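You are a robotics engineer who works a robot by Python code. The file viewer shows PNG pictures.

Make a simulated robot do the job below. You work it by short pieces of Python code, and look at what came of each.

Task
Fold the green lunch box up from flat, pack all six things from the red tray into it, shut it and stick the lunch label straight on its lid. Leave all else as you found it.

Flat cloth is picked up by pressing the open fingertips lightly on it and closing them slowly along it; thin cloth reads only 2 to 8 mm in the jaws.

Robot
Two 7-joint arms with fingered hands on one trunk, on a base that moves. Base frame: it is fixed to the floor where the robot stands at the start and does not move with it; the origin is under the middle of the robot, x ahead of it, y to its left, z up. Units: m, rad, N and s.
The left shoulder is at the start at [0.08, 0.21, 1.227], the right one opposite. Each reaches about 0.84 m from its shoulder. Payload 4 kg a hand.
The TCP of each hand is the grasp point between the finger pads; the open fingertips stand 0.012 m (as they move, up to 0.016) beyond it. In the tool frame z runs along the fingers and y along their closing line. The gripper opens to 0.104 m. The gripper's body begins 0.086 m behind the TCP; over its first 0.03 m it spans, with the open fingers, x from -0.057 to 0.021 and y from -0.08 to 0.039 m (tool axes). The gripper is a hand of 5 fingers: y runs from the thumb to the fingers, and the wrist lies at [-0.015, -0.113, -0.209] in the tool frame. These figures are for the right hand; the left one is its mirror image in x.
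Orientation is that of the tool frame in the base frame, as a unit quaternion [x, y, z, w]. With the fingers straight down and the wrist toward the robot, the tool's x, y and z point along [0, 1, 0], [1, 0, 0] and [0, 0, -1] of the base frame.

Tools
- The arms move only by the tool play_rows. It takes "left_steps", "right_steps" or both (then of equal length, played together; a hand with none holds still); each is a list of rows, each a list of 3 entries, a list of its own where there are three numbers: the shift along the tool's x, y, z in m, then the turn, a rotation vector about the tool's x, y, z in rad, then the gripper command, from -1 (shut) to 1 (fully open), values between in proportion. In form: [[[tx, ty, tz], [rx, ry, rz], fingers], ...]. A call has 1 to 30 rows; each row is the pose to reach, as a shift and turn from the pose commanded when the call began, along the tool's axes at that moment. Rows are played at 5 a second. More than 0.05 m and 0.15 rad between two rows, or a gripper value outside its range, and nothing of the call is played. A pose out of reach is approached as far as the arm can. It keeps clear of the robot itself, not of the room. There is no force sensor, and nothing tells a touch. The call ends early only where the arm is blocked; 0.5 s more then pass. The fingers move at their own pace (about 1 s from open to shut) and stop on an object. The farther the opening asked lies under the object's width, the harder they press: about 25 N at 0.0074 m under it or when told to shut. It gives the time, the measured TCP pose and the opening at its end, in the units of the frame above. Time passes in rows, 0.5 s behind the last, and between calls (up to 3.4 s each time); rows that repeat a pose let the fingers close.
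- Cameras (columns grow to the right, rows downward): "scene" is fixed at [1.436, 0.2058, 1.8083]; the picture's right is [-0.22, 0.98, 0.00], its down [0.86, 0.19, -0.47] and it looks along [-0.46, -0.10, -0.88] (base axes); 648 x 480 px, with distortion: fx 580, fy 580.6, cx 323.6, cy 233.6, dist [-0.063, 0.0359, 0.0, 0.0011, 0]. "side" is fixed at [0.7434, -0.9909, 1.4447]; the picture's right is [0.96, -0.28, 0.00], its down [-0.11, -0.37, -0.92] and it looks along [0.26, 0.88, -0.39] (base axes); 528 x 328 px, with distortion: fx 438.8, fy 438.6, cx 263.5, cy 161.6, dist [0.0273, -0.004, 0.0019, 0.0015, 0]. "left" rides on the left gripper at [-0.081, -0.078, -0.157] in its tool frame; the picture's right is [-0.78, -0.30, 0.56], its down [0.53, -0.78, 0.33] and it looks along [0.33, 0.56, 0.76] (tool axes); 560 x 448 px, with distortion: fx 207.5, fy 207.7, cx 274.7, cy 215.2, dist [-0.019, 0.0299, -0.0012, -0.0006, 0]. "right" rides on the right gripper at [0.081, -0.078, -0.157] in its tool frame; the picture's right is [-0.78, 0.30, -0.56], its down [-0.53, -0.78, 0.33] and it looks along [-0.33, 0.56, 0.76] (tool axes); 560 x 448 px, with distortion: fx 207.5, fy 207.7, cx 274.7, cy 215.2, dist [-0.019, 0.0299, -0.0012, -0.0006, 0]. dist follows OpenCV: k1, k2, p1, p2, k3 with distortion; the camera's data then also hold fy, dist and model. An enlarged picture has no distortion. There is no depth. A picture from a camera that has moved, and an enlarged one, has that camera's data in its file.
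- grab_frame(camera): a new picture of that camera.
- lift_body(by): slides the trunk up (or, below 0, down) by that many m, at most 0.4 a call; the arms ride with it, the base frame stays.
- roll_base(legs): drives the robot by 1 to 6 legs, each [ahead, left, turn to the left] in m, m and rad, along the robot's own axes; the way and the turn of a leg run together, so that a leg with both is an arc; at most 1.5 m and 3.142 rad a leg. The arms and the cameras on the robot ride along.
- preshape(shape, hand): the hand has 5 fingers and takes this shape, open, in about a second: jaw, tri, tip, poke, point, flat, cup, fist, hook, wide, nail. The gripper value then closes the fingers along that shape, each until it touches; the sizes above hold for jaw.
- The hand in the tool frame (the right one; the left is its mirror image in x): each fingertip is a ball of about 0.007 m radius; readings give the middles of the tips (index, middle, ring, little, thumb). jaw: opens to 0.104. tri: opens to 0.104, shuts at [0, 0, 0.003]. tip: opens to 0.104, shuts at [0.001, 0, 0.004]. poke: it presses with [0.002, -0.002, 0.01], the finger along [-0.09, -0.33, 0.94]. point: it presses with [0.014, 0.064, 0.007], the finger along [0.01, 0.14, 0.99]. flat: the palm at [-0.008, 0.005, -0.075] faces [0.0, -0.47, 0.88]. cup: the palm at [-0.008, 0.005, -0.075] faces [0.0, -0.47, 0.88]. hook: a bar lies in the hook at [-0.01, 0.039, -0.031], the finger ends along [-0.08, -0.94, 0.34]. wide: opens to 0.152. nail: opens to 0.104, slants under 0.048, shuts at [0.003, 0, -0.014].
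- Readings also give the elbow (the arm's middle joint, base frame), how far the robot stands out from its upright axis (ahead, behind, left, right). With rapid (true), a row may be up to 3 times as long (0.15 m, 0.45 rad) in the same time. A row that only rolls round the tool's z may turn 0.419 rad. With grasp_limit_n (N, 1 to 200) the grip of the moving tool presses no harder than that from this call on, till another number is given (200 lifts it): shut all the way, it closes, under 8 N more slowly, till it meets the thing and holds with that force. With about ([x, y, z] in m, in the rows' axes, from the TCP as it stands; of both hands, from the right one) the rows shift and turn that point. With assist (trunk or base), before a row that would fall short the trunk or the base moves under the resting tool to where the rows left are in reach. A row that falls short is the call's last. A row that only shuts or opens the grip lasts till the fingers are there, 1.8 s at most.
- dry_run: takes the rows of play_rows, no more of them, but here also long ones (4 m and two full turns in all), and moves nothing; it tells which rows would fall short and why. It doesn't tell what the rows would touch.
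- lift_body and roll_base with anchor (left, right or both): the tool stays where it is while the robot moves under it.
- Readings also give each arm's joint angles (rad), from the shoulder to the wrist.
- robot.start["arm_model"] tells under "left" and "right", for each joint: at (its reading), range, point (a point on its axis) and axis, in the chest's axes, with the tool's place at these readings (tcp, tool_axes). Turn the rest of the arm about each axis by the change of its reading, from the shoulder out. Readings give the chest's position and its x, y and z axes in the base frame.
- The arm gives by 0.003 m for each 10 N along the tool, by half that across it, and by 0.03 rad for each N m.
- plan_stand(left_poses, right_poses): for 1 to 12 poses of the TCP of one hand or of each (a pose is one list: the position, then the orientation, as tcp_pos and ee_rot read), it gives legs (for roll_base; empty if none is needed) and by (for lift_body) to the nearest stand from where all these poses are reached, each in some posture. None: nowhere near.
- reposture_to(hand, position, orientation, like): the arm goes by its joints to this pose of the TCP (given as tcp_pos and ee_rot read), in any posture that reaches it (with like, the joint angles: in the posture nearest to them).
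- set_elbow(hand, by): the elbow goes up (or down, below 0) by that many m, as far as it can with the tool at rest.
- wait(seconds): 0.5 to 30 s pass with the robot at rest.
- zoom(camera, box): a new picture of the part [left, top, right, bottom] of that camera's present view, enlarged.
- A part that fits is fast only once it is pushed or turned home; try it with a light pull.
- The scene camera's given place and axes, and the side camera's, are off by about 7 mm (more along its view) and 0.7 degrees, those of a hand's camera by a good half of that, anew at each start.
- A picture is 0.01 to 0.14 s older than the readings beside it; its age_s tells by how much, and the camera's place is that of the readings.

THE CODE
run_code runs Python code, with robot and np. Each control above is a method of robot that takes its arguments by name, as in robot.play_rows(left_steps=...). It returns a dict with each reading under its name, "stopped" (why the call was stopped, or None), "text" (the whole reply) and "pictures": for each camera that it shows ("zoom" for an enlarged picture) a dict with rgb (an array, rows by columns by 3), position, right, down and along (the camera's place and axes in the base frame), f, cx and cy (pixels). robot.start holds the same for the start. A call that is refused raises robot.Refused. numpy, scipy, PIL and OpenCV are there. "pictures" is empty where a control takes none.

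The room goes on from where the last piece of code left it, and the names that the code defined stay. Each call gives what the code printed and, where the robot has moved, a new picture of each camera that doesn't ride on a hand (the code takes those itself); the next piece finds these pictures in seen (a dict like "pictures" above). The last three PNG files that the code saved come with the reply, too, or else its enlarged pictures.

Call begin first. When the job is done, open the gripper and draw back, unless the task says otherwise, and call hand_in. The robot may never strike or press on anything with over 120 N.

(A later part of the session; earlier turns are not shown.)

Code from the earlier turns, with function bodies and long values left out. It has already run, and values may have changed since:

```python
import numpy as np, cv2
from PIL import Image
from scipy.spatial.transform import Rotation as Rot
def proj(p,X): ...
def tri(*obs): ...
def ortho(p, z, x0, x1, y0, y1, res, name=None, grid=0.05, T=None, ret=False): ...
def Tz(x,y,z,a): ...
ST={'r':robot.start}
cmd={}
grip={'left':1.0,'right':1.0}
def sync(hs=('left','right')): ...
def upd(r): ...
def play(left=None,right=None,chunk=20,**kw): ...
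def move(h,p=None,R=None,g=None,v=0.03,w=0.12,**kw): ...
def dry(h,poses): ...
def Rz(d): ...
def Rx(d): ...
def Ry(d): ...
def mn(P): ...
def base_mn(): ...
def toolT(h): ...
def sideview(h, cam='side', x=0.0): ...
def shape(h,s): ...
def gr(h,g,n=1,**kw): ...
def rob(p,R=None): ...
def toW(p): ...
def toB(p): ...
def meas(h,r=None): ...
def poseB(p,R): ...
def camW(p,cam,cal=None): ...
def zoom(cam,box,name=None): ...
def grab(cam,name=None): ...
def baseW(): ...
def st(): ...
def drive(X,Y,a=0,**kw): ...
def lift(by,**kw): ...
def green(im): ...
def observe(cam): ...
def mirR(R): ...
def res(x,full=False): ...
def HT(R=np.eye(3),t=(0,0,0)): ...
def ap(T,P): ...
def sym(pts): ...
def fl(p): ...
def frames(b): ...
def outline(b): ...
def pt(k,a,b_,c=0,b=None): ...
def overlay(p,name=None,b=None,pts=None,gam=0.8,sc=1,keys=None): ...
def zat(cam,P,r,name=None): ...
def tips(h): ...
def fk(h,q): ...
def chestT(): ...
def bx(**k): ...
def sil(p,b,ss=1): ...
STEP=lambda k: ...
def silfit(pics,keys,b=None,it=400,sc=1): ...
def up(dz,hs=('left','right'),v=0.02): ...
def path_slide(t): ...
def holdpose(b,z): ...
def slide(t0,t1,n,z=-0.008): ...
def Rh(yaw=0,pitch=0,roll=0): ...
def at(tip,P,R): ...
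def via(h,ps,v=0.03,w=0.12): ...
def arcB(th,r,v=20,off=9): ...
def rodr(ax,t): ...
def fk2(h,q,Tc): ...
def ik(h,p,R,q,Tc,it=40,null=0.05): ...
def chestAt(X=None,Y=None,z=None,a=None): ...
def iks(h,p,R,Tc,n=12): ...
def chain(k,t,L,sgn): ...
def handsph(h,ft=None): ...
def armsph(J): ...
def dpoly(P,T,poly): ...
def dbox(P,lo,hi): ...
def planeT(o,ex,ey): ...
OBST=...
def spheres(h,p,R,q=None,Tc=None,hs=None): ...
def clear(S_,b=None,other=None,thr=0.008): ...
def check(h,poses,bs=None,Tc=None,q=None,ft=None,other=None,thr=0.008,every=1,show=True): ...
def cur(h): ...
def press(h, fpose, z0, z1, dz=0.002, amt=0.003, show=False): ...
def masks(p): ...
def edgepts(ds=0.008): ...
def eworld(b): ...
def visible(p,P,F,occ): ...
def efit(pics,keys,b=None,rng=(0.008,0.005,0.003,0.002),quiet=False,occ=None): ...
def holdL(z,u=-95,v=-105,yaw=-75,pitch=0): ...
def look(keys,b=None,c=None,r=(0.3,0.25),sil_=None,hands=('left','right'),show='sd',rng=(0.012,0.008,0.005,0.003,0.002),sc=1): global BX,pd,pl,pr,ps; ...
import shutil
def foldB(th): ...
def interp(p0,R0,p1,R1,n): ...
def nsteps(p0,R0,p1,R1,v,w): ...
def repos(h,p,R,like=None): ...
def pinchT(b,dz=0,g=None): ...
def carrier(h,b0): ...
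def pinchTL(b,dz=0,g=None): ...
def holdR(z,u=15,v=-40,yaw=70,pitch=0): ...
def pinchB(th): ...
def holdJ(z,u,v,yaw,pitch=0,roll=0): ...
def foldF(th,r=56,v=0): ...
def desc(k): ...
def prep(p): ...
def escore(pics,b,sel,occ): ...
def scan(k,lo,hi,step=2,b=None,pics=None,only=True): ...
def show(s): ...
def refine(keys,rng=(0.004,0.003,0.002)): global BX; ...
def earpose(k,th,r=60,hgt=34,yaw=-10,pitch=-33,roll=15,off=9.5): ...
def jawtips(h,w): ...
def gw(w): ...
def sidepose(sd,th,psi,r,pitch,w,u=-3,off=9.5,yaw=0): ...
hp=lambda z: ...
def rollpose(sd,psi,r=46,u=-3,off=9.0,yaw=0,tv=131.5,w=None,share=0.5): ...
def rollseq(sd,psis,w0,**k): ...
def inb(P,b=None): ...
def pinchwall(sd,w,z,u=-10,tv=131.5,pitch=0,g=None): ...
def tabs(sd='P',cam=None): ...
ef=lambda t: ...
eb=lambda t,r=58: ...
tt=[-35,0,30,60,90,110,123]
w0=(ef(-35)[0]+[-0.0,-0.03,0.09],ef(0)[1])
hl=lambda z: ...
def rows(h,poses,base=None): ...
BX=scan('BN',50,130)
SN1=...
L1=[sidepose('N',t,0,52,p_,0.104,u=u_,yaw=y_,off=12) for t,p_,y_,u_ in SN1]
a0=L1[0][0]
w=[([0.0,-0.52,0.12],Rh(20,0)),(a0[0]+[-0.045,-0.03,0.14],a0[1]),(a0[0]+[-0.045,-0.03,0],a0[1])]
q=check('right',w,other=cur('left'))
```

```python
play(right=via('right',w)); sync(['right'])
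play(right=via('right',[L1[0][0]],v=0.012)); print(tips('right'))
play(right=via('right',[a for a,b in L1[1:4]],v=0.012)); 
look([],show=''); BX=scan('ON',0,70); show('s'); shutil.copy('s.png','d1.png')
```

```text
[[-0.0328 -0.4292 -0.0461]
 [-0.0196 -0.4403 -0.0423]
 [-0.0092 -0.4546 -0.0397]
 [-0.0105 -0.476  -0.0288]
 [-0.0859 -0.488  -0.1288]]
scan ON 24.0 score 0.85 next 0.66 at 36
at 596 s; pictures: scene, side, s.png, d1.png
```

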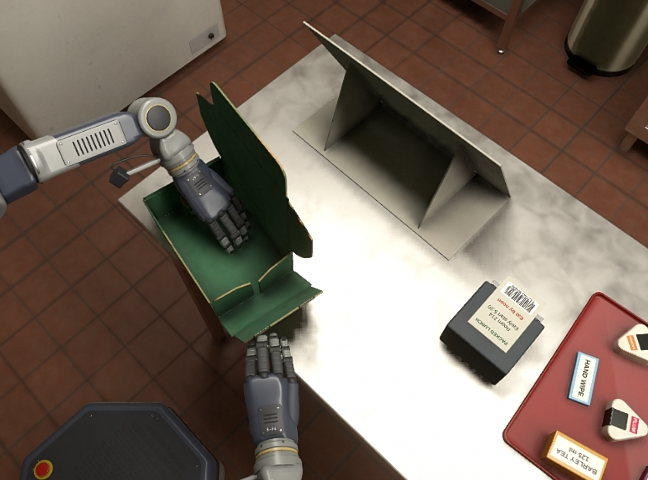

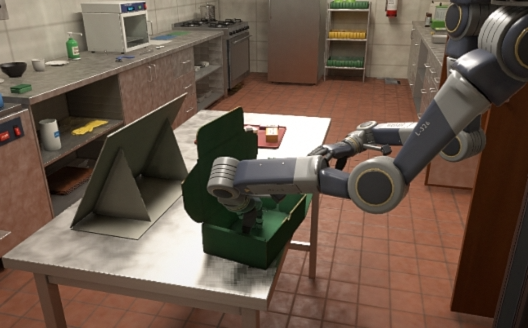

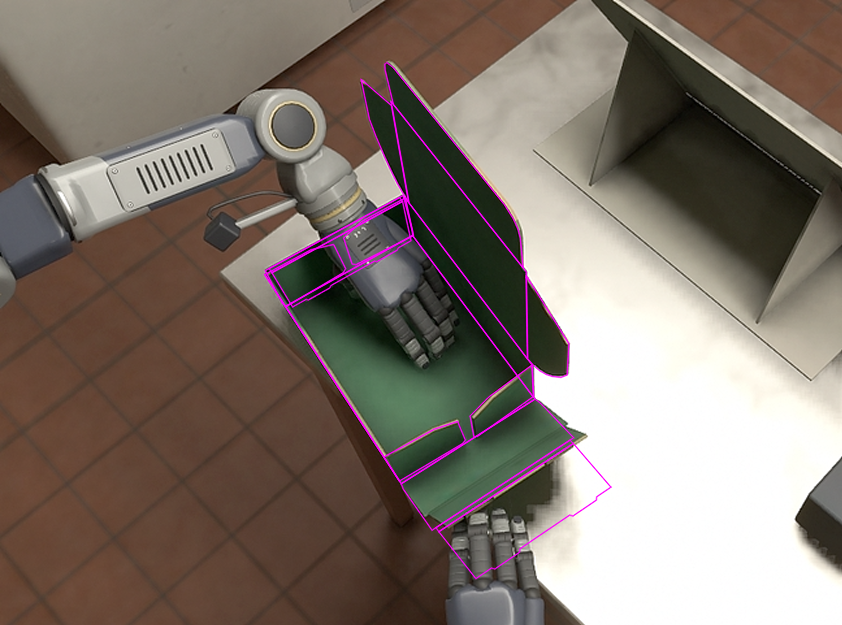

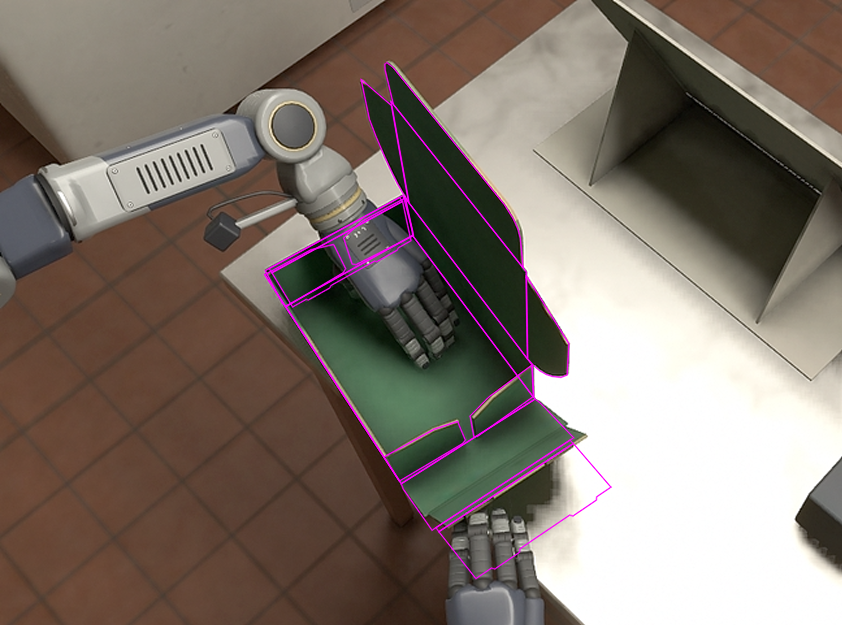

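```python
play(right=via('right',[a for a,b in L1[4:]],v=0.012))
a=rollpose('N',-8,w=0.058)[0]; p0,R0=cmd['right']
tr=[(p_,R_,gw(w_)) for (p_,R_),w_ in zip(interp(p0,R0,a[0],a[1],6),np.linspace(0.096,0.058,6))]
play(right=tr+[a]+[rollpose('N',t,w=0.058)[0] for t in np.arange(0,61,6)]); st(); print(inb(tips('right')))
look([],bx(ON=90,SN=45,IN=15,FN=90,BN=90),show=''); BX=scan('IN',-15,50); refine(['x','y','a','ON','IN','SN']); show('s')
overlay(zat('left',pt('SN',3,0),0.09),'l.png',b=False,sc=1.5);
```

```text
t 604.6 base [-0.4502 -0.2473 -0.0883] chest z 0.503
left [ 0.0931 -0.1733  0.0128] err [2.3 0.5 6.8] rot 0.023 open 0.0933 q [ 0.13  0.72 -0.43  0.68  0.97 -1.32 -1.61] elb [-0.19 -0.01  0.26]
right [ 0.0478 -0.3173  0.0944] err [-2.  -0.5  0.1] rot 0.004 open 0.0604 q [ 0.61  0.47 -0.74  1.06  1.57 -1.33 -1.64] elb [-0.28 -0.54  0.23]
[[ -22.2  -81.7  113.1]
 [  -5.9  -85.3  110.9]
 [  10.3  -85.2  115.8]
 [  25.5  -92.6  123.4]
 [ -15.9 -145.1   71.4]]
scan IN 17.0 score 1.02 next 0.69 at 27
edge {'x': 0.0853, 'y': -0.2068, 'a': -10.7, 'ON': 89.3, 'IN': -0.5, 'SN': 61.5} n 1498 med 0.28
at 607 s; pictures: scene, side, s.png, l.png
```

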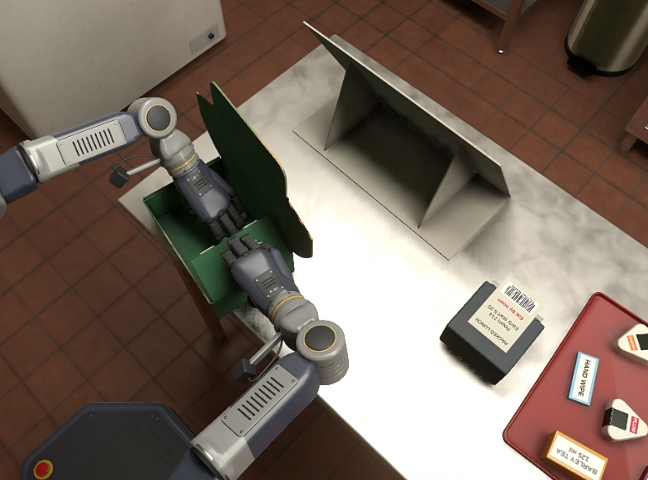

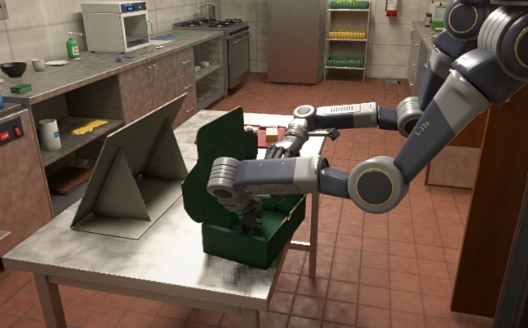

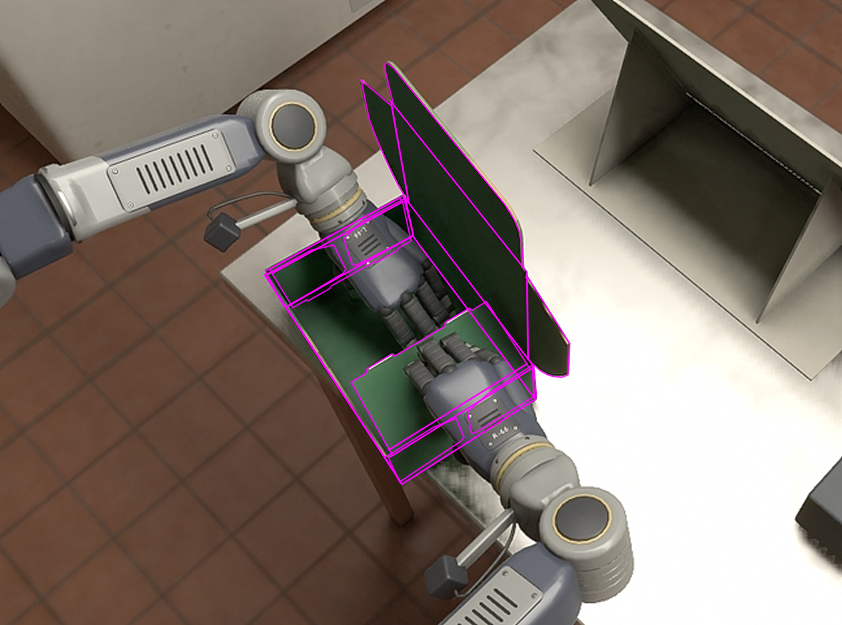

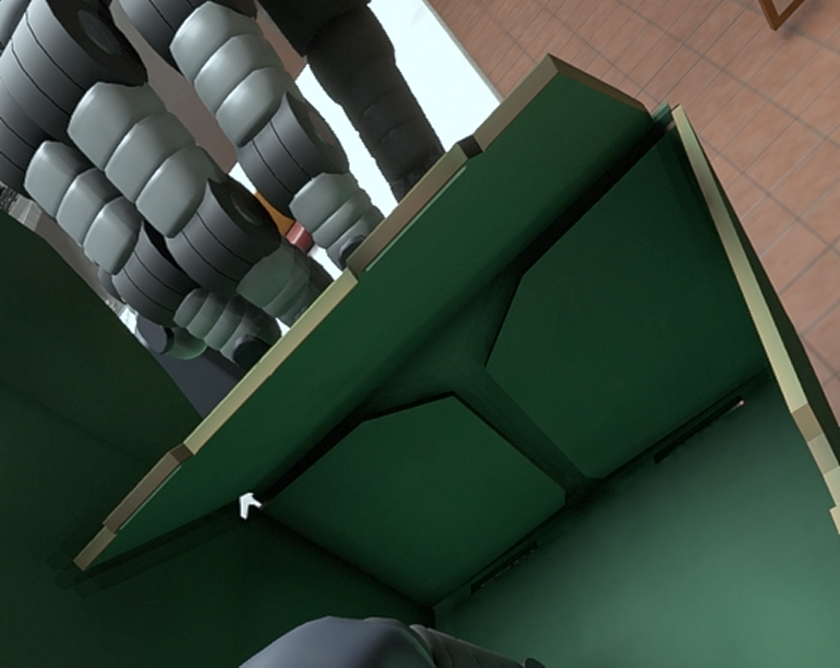

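```python
for t in (90,120): print(t,clear(cur('left'),bx(ON=90,SN=80,IN=t-80),thr=0.015))
seq,wc=rollseq('N',np.arange(65,141,5),0.058,tv=132.5)
play(right=seq,grasp_limit_n=40); st(); print(wc,inb(tips('right')))
play(right=[pinchwall('N',wc,z,pitch=p_) for z,p_ in ((0.033,7),(0.028,4),(0.023,2),(0.019,0),(0.019,0))]); st(); print(inb(tips('right')))
overlay(zat('left',pt('base',0,-100,20),0.08),'l.png',b=False,sc=1.5);
```

```text
90 {'index-table': 3, 'middle-table': 3, 'ring-table': 6, 'thumb-table': 2, 'index-base': 1, 'middle-base': 1, 'ring-base': 4, 'thumb-base': 0, 'thumb-FP': 3, 'thumb-BP': 15, 'thumb-OP': 6, 'thumb-SP': 2, 'thumb-IP': 0}
120 {'index-table': 3, 'middle-table': 3, 'ring-table': 6, 'thumb-table': 2, 'index-base': 1, 'middle-base': 1, 'ring-base': 4, 'thumb-base': 0, 'thumb-FP': 3, 'thumb-BP': 15, 'thumb-OP': 6, 'thumb-SP': 2, 'thumb-IP': 0}
t 613.1 base [-0.4502 -0.2473 -0.0883] chest z 0.503
left [ 0.0931 -0.1731  0.0129] err [2.4 0.8 6.9] rot 0.024 open 0.0935 q [ 0.13  0.72 -0.43  0.68  0.97 -1.32 -1.61] elb [-0.19 -0.01  0.26]
right [ 0.0512 -0.3094  0.0466] err [-0.3  0.8  0.4] rot 0.005 open 0.0404 q [ 0.51  0.54 -0.87  1.11  1.2  -1.2  -1.33] elb [-0.25 -0.54  0.24]
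0.04195782005179724 [[ -21.   -79.2   48.1]
 [  -4.   -79.3   47.6]
 [  13.1  -82.3   51.5]
 [  27.7  -84.    63.4]
 [ -14.1 -130.7   40.7]]
t 614.4 base [-0.4502 -0.2473 -0.0883] chest z 0.503
left [ 0.0924 -0.1742  0.0142] err [ 1.6 -0.4  8.2] rot 0.027 open 0.0937 q [ 0.13  0.72 -0.43  0.68  0.97 -1.32 -1.61] elb [-0.19 -0.01  0.26]
right [ 0.0553 -0.3062  0.0216] err [-1.1  0.5  0.1] rot 0.004 open 0.0408 q [ 0.42  0.61 -0.96  1.05  1.09 -1.14 -1.18] elb [-0.23 -0.54  0.25]
[[ -16.5  -76.6   18.3]
 [  -0.5  -75.6   17.7]
 [  16.6  -77.9   22.1]
 [  31.2  -77.5   34. ]
 [ -10.8 -130.8   19.1]]
at 615 s; pictures: scene, side, l.png
```

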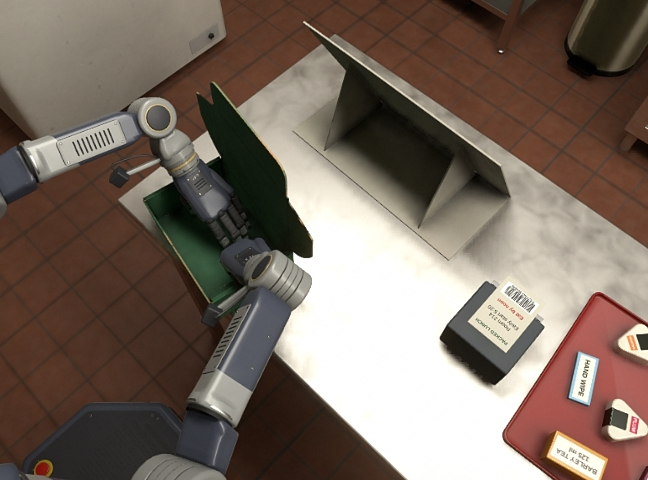

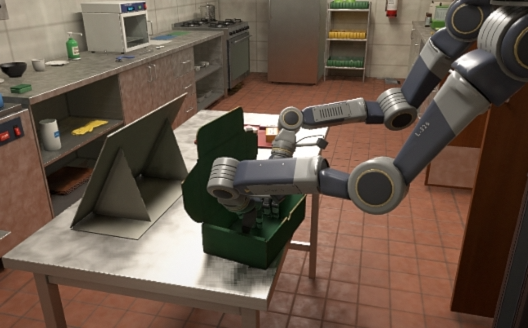

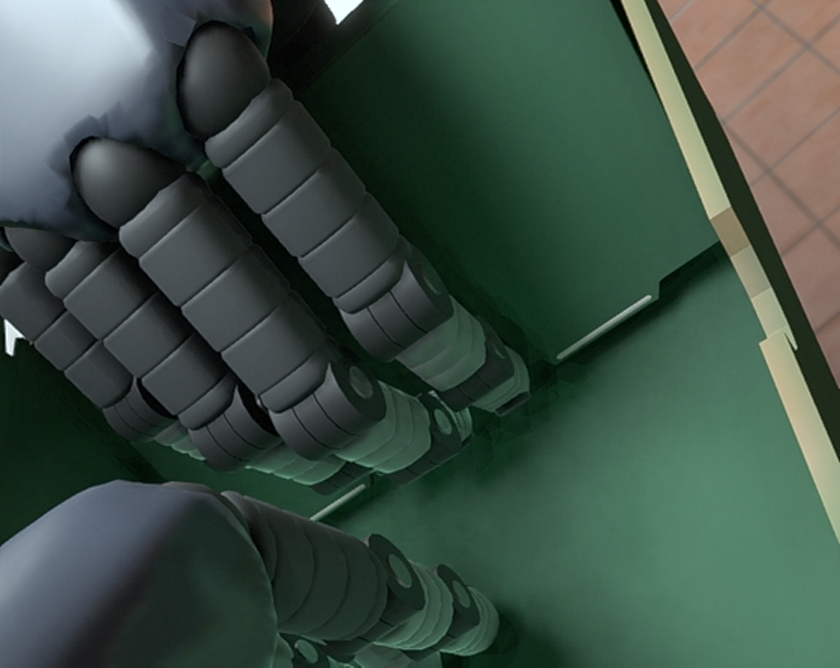

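```python
seq=[pinchwall('N',w,z) for w,z in zip([0.037,0.032,0.027,0.022,0.017,0.012],[0.019,0.019,0.020,0.021,0.022,0.023])]+[pinchwall('N',0.009,0.024,g=-1)]
play(right=seq+[seq[-1]]); print(ST['r']['right_opening'])
print(gr('right',-1,1)[0]); print(gr('right',-1,4)[0]); st(); print(inb(tips('right')))
tabs('N'); shutil.copy('a.png','d1.png')
if ST['r']['right_opening']<0.009:
    p,R=cmd['right']
    play(right=[(p+[0,0,-0.002],R,-1),(p+[0,0,-0.004],R,-1),(p+[0,0,-0.004],R,-1),(p+[0,0,-0.001],R,-1),(p+[0,0,-0.001],R,gw(0.02)),(p+[0,0,-0.001],R,gw(0.03)),(p+[0,0,-0.001],R,gw(0.03))]); 
    upd(robot.wait(seconds=1)); tabs('N')
```

```text
0.0131
0.0075
0.0075
t 620.2 base [-0.4502 -0.2473 -0.0883] chest z 0.502
left [ 0.0935 -0.1732  0.0126] err [2.7 0.6 6.6] rot 0.027 open 0.094 q [ 0.13  0.71 -0.43  0.69  0.97 -1.32 -1.61] elb [-0.18 -0.01  0.26]
right [ 0.0527 -0.3234  0.0229] err [-0.6 -0.6 -3.6] rot 0.006 open 0.0075 q [ 0.48  0.6  -0.96  1.08  1.08 -1.18 -1.21] elb [-0.23 -0.55  0.25]
[[ -17.6 -111.7   18.6]
 [  -0.  -109.2   20.3]
 [  16.3 -108.3   23.6]
 [  31.7 -109.1   35.4]
 [ -11.1 -128.7   21. ]]
at 625 s; pictures: scene, side, d1.png, a.png
```

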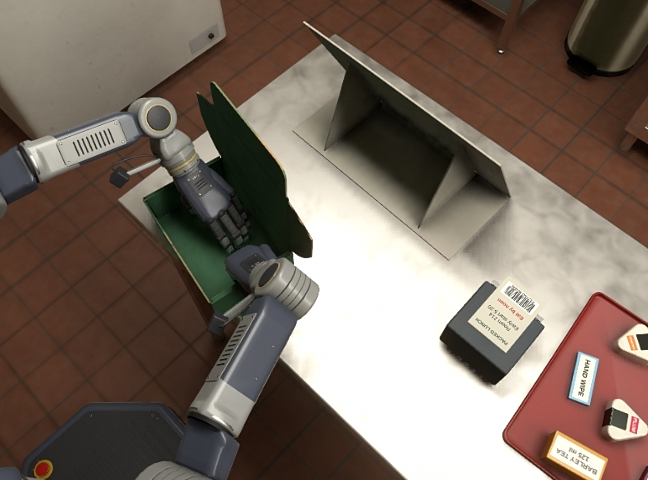

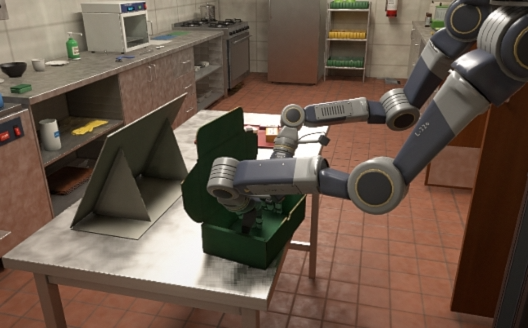

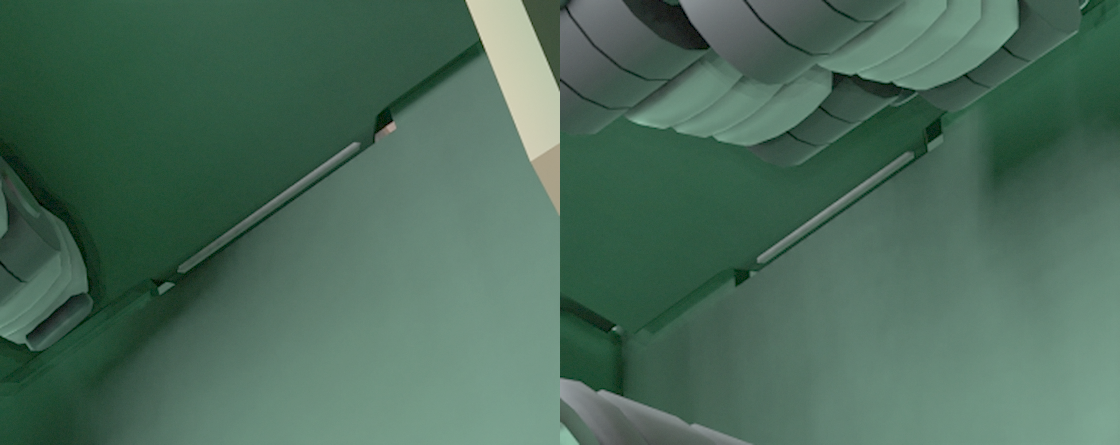

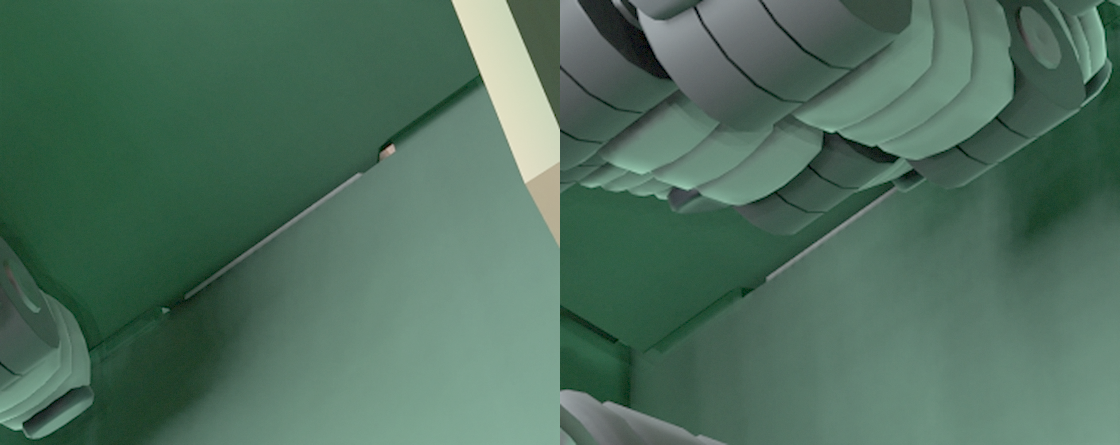

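```python
BX.update(ON=90,SN=88,IN=91,FN=90,BN=90,FP=90,BP=90)
play(left=via('left',[(hl(0.05)[0]+[0,-0.008,0],hl(0)[1]),(hl(0.12)[0]+[0,-0.008,0],hl(0)[1]),([0.0,-0.04,0.16],Rh(-60))],v=0.02))
print(gr('right',-1,1,grasp_limit_n=15)[0]); gr('right',-1,2)
cf=carrier('right',BX); tgt=bx(x=0.125,y=-0.30,a=0)
play(right=via('right',[cf(tgt)],v=0.01,w=0.04)); gr('right',gw(0.035),2)
up(0.085,('right',)); move('right',[0.04,-0.56,0.17],Rh(40),g=1.0)
look(['x','y','a','F','B','L','T'],tgt,sil_=['x','y','a'],show='sd')
```

```text
0.003
sil {'x': 0.1339, 'y': -0.3013, 'a': -4.5} cost 1134
edge {'x': 0.1341, 'y': -0.3016, 'a': -4.6, 'F': 87.2, 'B': 87.5, 'L': 0.2, 'T': 1.6} n 1871 med 0.33
at 642 s; pictures: scene, side, s.png, d.png
```

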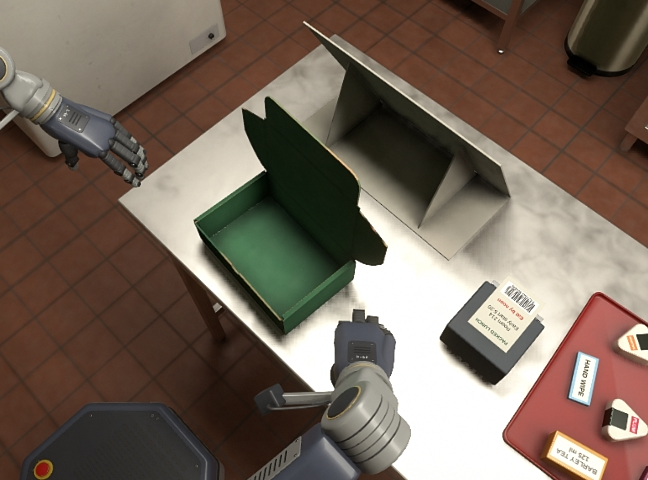

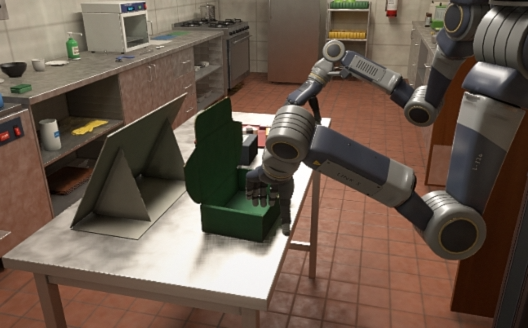

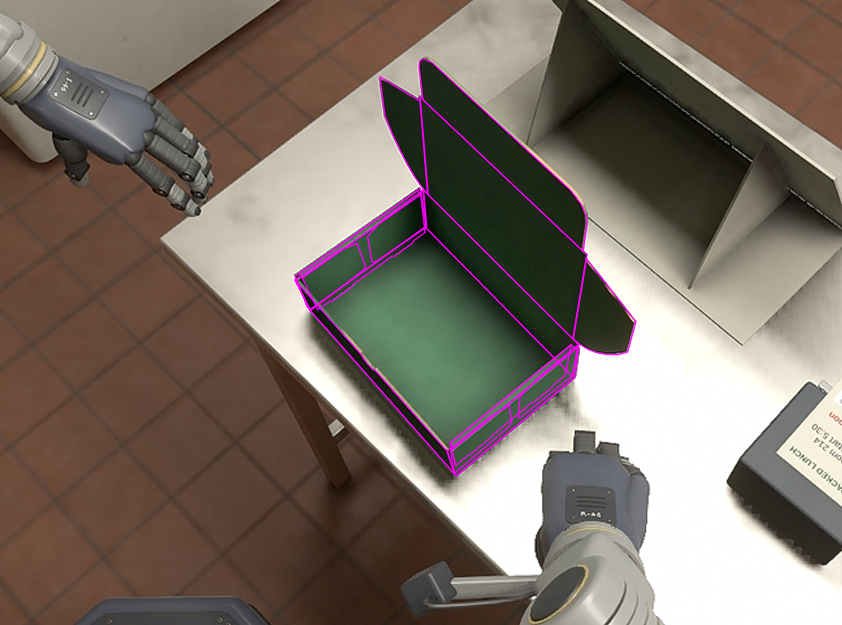

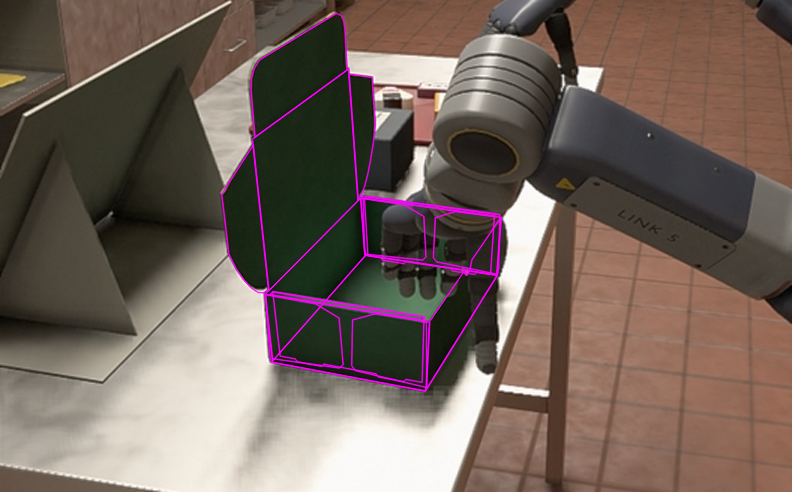

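```python
play(left=via('left',[([-0.10,-0.04,0.22],Rh(-10),1.0)]),right=via('right',[([-0.08,-0.48,0.22],Rh(10),1.0)]))
drive(-0.45,-0.55,0); drive(-0.29,-0.74,0); st()
wl=[([0.22,-0.72,0.20],Rh(-25))]; wr=[([0.22,-1.12,0.20],Rh(25))]
check('left',wl);check('right',wr); print(dry('left',wl)[:100],dry('right',wr)[:100])
play(left=via('left',wl),right=via('right',wr)); upd(robot.wait(seconds=0.5))
TRAYV=[]
for h in ('left','right'):
    z=zat(h,[0.33,-0.95,0.02],0.2); TRAYV.append(z); overlay(z,h[0]+'.png',b=False,sc=1.6)
```

```text
base [-0.4489 -0.5419 -0.0883] [0.447, 0.27, 0.302, 0.307]
base [-0.2868 -0.7416 -0.1456] [0.448, 0.27, 0.297, 0.311]
t 650.7 base [-0.2868 -0.7416 -0.1456] chest z 0.503
left [ 0.0571 -0.5341  0.2192] err [0. 0. 0.] rot 0.0 open 0.1018 q [ 0.55 -0.08 -0.32  2.42  0.22 -1.72 -0.31] elb [-0.25 -0.55  0.21]
right [ 0.079  -0.9741  0.2206] err [0. 0. 0.] rot 0.0 open 0.0956 q [ 1.23  0.06 -0.94  2.33  0.31 -1.75 -0.29] elb [-0.22 -0.96  0.2 ]
0 [ 0.22 -0.72  0.2 ]  q [ 0.1  0.6 -0.6  1.7  0.2 -1.5  0.2] elb [-0.07 -0.5   0.24] {}
0 [ 0.22 -1.12  0.2 ]  q [ 1.1  0.7 -0.8  1.5  0.9 -1.5 -0.6] elb [-0.14 -1.13  0.27] {}
every row is in reach
left fingertips at the last pose, as now bent (base frame): [[1.114, 0.47, 1.0 every row is in reach
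right fingertips at the last pose, as now bent (base frame): [[1.29, 0.761, 1.
at 655 s; pictures: scene, side, l.png, r.png
```

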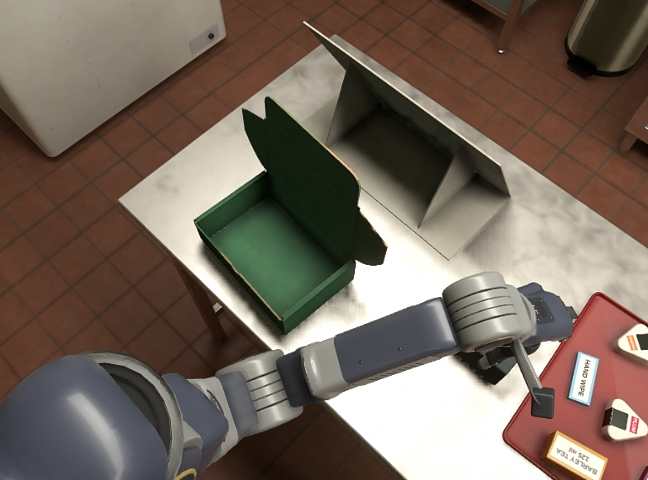

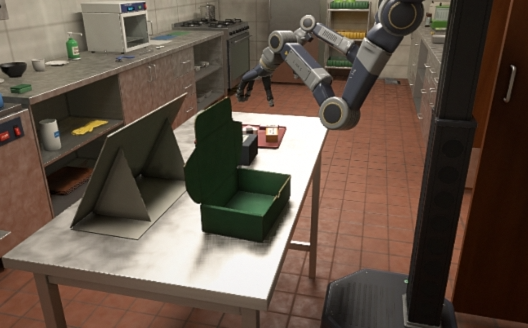

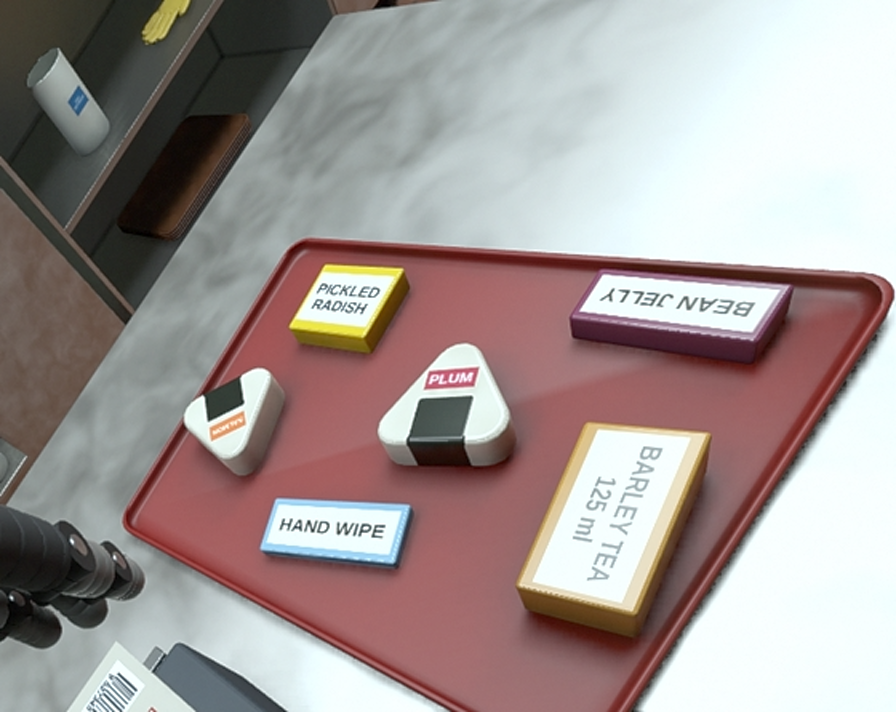

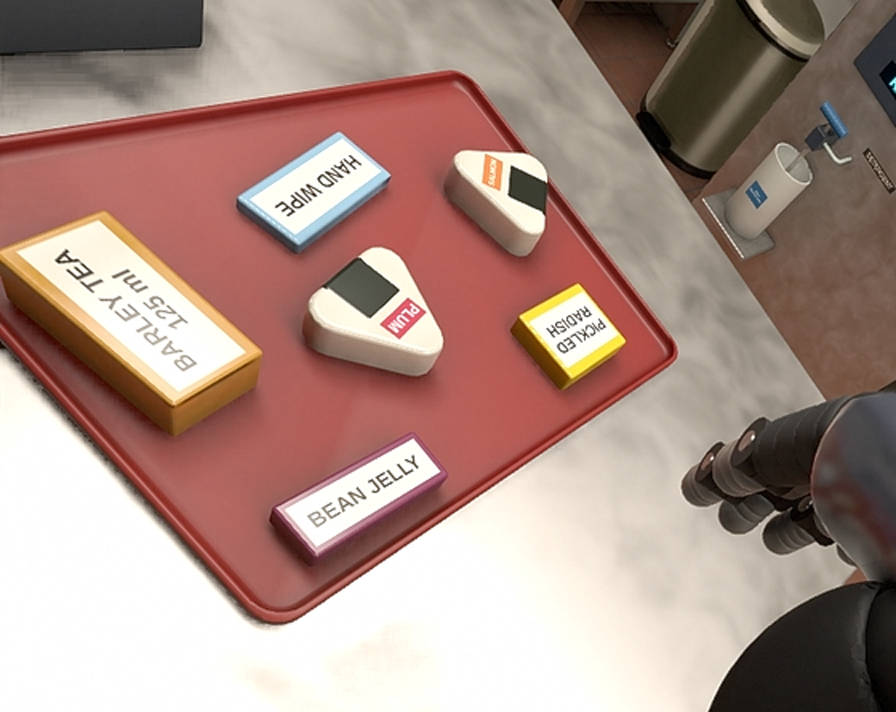

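```python
zl,zr=TRAYV; k=1.6
def T2(a,b): return tri((zl,((a[0]+.5)/k-.5,(a[1]+.5)/k-.5)),(zr,((b[0]+.5)/k-.5,(b[1]+.5)/k-.5)))
IT={}
for n,(A,B_) in {'tea':([(586,423),(712,433),(637,614),(517,587)],[(262,352),(172,406),(0,250),(105,211)]),
 'wipe':([(277,499),(412,505),(396,560),(261,546)],[(390,176),(297,245),(238,201),(340,132)]),
 'jelly':([(757,343),(570,315),(599,270),(794,284)],[(273,508),(413,433),(447,472),(315,558)]),
 'radish':([(326,265),(405,268),(366,336),(290,328)],[(625,341),(563,375),(519,316),(580,284)]),
 'plum':([(429,371),(478,367),(477,386),(424,390)],[(426,312),(398,340),(380,325),(409,298)])}.items():
    r=[T2(a,b) for a,b in zip(A,B_)]; P=np.array([x[0] for x in r]); d=np.roll(P,-1,0)-P
    e1=(d[0]-d[2])/2; e2=(d[1]-d[3])/2
    if np.linalg.norm(e1)<np.linalg.norm(e2): e1,e2=e2,e1
    IT[n]=dict(c=P.mean(0),L=np.linalg.norm(e1),W=np.linalg.norm(e2),a=np.degrees(np.arctan2(e1[1],e1[0])))
    print(n,IT[n],np.round(P[:,2],4),[x[1][0] for x in r])
print('tray corner floor/rim',T2((300,240),(677,350)),T2((885,277),(283,621)))
a=ortho(zl,0.036,0.14,0.54,-1.09,-0.74,0.0005,grid=0.02); b_=ortho(zr,0.036,0.14,0.54,-1.09,-0.74,0.0005,grid=0.02)
Image.fromarray(np.hstack([a,b_])).save('a.png')
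```

```text
tea {'c': array([ 0.2108, -0.8889,  0.0361]), 'L': np.float64(0.08282439840417577), 'W': np.float64(0.04526904647736723), 'a': np.float64(102.61844768598333)} [0.0359 0.0361 0.037  0.0354] [0.0008, 0.0008, 0.0005, 0.0005]
wipe {'c': array([ 0.3332, -0.8338,  0.015 ]), 'L': np.float64(0.08338050890979704), 'W': np.float64(0.03291746940152666), 'a': np.float64(-158.65422575076673)} [0.0141 0.0148 0.0145 0.0165] [0.0009, 0.0008, 0.0012, 0.001]
jelly {'c': array([ 0.2488, -0.9987,  0.0222]), 'L': np.float64(0.07811485395851345), 'W': np.float64(0.02761210726376155), 'a': np.float64(4.109108392374749)} [0.0212 0.0225 0.0231 0.0221] [0.0004, 0.0012, 0.0008, 0.0009]
radish {'c': array([ 0.4203, -0.9646,  0.0236]), 'L': np.float64(0.06194343341282777), 'W': np.float64(0.0461900625498142), 'a': np.float64(-175.1735201658141)} [0.0227 0.0267 0.0234 0.0215] [0.0006, 0.002, 0.0003, 0.0001]
plum {'c': array([ 0.3157, -0.9285,  0.0331]), 'L': np.float64(0.02607781743818548), 'W': np.float64(0.011130354580011341), 'a': np.float64(-158.68111557136726)} [0.0333 0.0329 0.0336 0.0327] [0.0008, 0.0013, 0.0002, 0.0005]
tray corner floor/rim (array([ 0.4972, -1.0059,  0.0161]), [0.0002, 0.0002]) (array([ 0.1867, -1.0319,  0.0123]), [0.0008, 0.0008])
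at 655 s; pictures: a.png
```

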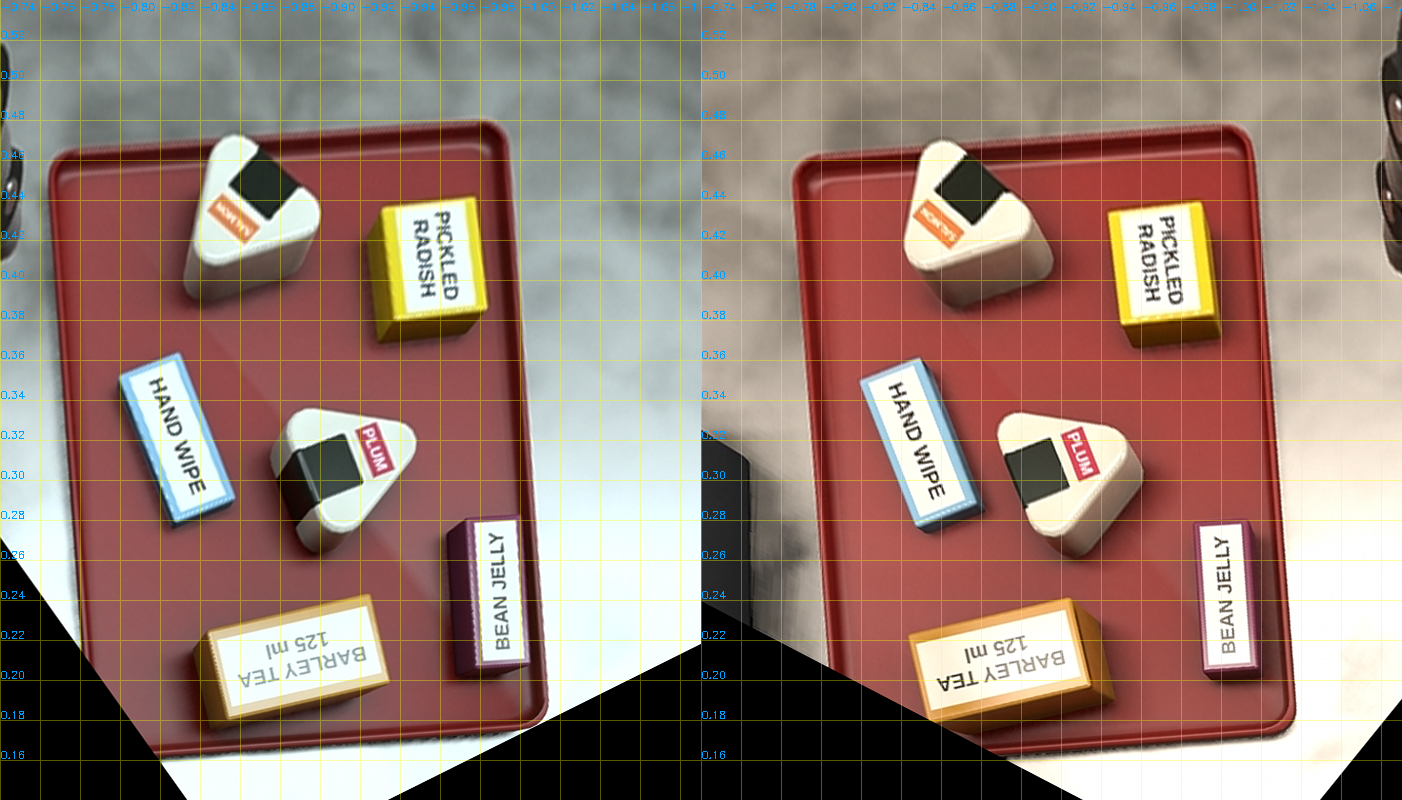

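```python
ims=[]
for c,z in (((0.310,-0.915),0.033),((0.446,-0.872),0.033),((0.215,-0.995),0.003)):
    col=[]
    for h in ('left','right'):
        q=zat(h,[c[0],c[1],z],0.07); col.append(ortho(q,z,c[0]-0.05,c[0]+0.05,c[1]-0.05,c[1]+0.05,0.00022,grid=0.01)[:454,:454])
    ims.append(np.vstack(col))
Image.fromarray(np.hstack(ims)).save('a.png')
```

```text
at 658 s; pictures: a.png
```

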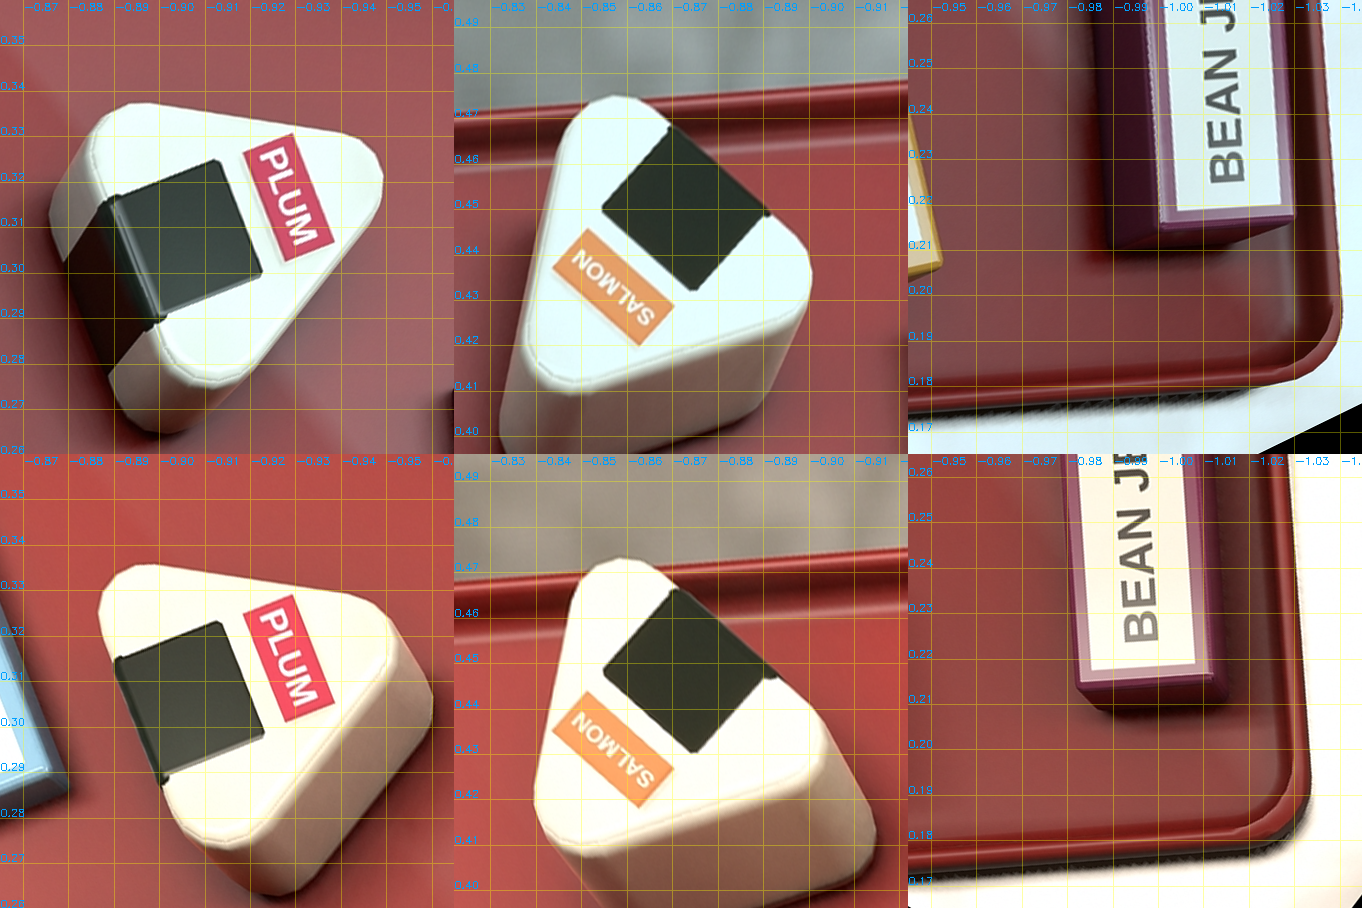

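```python
def rect(L,W): return np.array([[L/2,W/2],[-L/2,W/2],[-L/2,-W/2],[L/2,-W/2]])
ONI=np.array([[0.0241*np.cos(np.radians(v))+0.012*np.cos(np.radians(v+d)),0.0241*np.sin(np.radians(v))+0.012*np.sin(np.radians(v+d))] for v in(0,120,240) for d in(-60,-30,0,30,60)])
ITEM={'tea':dict(c=[0.2108,-0.8889],a=102.6,z=0.003,H=0.033,poly=rect(0.083,0.0455),w=0.083,gu=0,gx=0.008,d=0.010),
 'wipe':dict(c=[0.3332,-0.8338],a=21.3,z=0.003,H=0.012,poly=rect(0.083,0.033),w=0.083,gu=0,gx=0.0025,d=0.002),
 'jelly':dict(c=[0.2488,-0.9987],a=4.1,z=0.003,H=0.0192,poly=rect(0.078,0.028),w=0.078,gu=0,gx=0.0025,d=0.007),
 'radish':dict(c=[0.4203,-0.9646],a=4.8,z=0.003,H=0.020,poly=rect(0.060,0.046),w=0.060,gu=0,gx=0.008,d=0.007),
 'plum':dict(c=[0.3096,-0.9158],a=-67.6,z=0.003,H=0.030,poly=ONI,w=0.0596,gu=0.005,gx=0.0025,d=0.010),
 'salmon':dict(c=[0.4397,-0.8653],a=18.2,z=0.003,H=0.030,poly=ONI,w=0.0596,gu=0.005,gx=0.0025,d=0.0075)}
def itemT(it): return HT(Rz(it['a']),[*it['c'],it['z']])
def dprism(P,it):
    T=itemT(it); Q=P.copy(); Q[:,2]=np.clip(P[:,2],it['z'],it['z']+it['H']); dz=P[:,2]-Q[:,2]; Q[:,2]=it['z']; return np.hypot(dpoly(Q,T,it['poly']),dz)
for n in ITEM: OBST[n]=(lambda n: lambda P:dprism(P,ITEM[n]))(n)
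TRT=HT(Rz(4.4),[0.333,-0.899,0])
def drim(P):
    Q=ap(np.linalg.inv(TRT),P); d=np.abs(np.maximum(np.abs(Q[:,0])-0.160,np.abs(Q[:,1])-0.121))-0.004; return np.hypot(np.maximum(d,0),np.maximum(Q[:,2]-0.015,0))
OBST['rim']=drim
def grasp(h,it,dz=0,g=None,pitch=0):
    s=1 if h=='right' else -1; P=ap(itemT(it),[it['gu'],0,it['H']-it['d']+dz]); p,R=at([-s*it['gx'],0,0.003],P,Rh(it['a'],pitch)); return (p,R,g)
def inbox(n,u,v,z=0.0022,a=0):
    it=dict(ITEM[n]); it.update(c=list(pt('base',u,v)[:2]),a=BX['a']+a,z=z); return it
def drawitems(im,p,sc,its):
    for it in its:
        for z in (it['H'],):
            P=ap(itemT(it),np.c_[it['poly'],np.full(len(it['poly']),z)]); cv2.polylines(im,[(((proj(p,P)+.5)*sc-.5)*16).astype(np.int32)],True,(0,255,255),1,cv2.LINE_AA,4)
    return im
def itemview(cam,its,r=0.08,name=None,sc=1.3,box=False):
    c=np.mean([[*it['c'],it['z']+it['H']] for it in its],0); p=zat(cam,c,r); im=drawitems(overlay(p,b=None if box else False,sc=sc),p,sc,its)
    if name: Image.fromarray(im).save(name)
    return p
play(left=via('left',[([0.08,-0.62,0.22],Rh(-40))]),right=via('right',[([0.10,-1.05,0.22],Rh(15))]))
drive(-0.24,-0.81,0); lift(-0.07); st()
for h,n in (('left','plum'),('right','salmon')):
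    it=ITEM[n]; check(h,[grasp(h,it,0.08),grasp(h,it)],ft=jawtips(h,it['w']+0.016),thr=0.008); print(dry(h,[grasp(h,it,0.08),grasp(h,it)])[:150])
p=grab('left'); im=drawitems(overlay(p,b=False,sc=1.8,pts=ap(TRT,[[a,b,0.015] for a in(-.16,0,.16) for b in(-.121,0,.121)])),p,1.8,ITEM.values()); Image.fromarray(im).save('l.png')
```

```text
base [-0.2462 -0.8096  0.0836] [0.47, 0.27, 0.293, 0.401]
t 665.2 base [-0.2463 -0.8094  0.0836] chest z 0.434
left [ 0.1268 -0.6848  0.1489] err [0. 0. 0.] rot 0.0 open 0.1018 q [ 0.44  0.12 -0.47  2.24  0.44 -1.78 -0.43] elb [-0.15 -0.58  0.14]
right [ 0.1478 -1.1166  0.1492] err [0. 0. 0.] rot 0.0 open 0.0956 q [ 1.32  0.3  -0.8   2.12  0.65 -1.74 -0.45] elb [-0.16 -1.09  0.14]
0 [ 0.309 -0.921  0.106]  q [-0.2  0.9 -0.6  1.   0.8 -1.2 -0.5] elb [ 0.06 -0.62  0.23] {}
1 [ 0.309 -0.921  0.026]  q [-0.2  0.8 -0.6  0.8  0.8 -1.  -0.7] elb [ 0.04 -0.63  0.22] {'index-plum': 7, 'middle-plum': 7, 'thumb-plum': 7}
every row is in reach
left fingertips at the last pose, as now bent (base frame): [[1.186, 0.697, 0.872], [1.169, 0.7, 0.871], [1.152, 0.704, 0.875], 
0 [ 0.444 -0.861  0.108]  q [ 0.1  1.  -0.8  0.8  0.6 -1.   0.2] elb [ 0.08 -1.06  0.27] {}
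1 [ 0.444 -0.861  0.028]  q [ 0.1  1.  -0.8  0.7  0.6 -0.8  0.2] elb [ 0.07 -1.05  0.25] {'index-salmon': 7, 'middle-salmon': 7, 'thumb-salmon': 7, 'index-rim': 3, 'middle-rim': 1, 'ring-rim': 5}
every row is in reach
right fingertips at the last pose, as now bent (base frame): [[0.966, 0.663, 0.875], [0.969, 0.68, 0.874], [0.971, 0.696, 0.878]
at 666 s; pictures: scene, side, l.png
```

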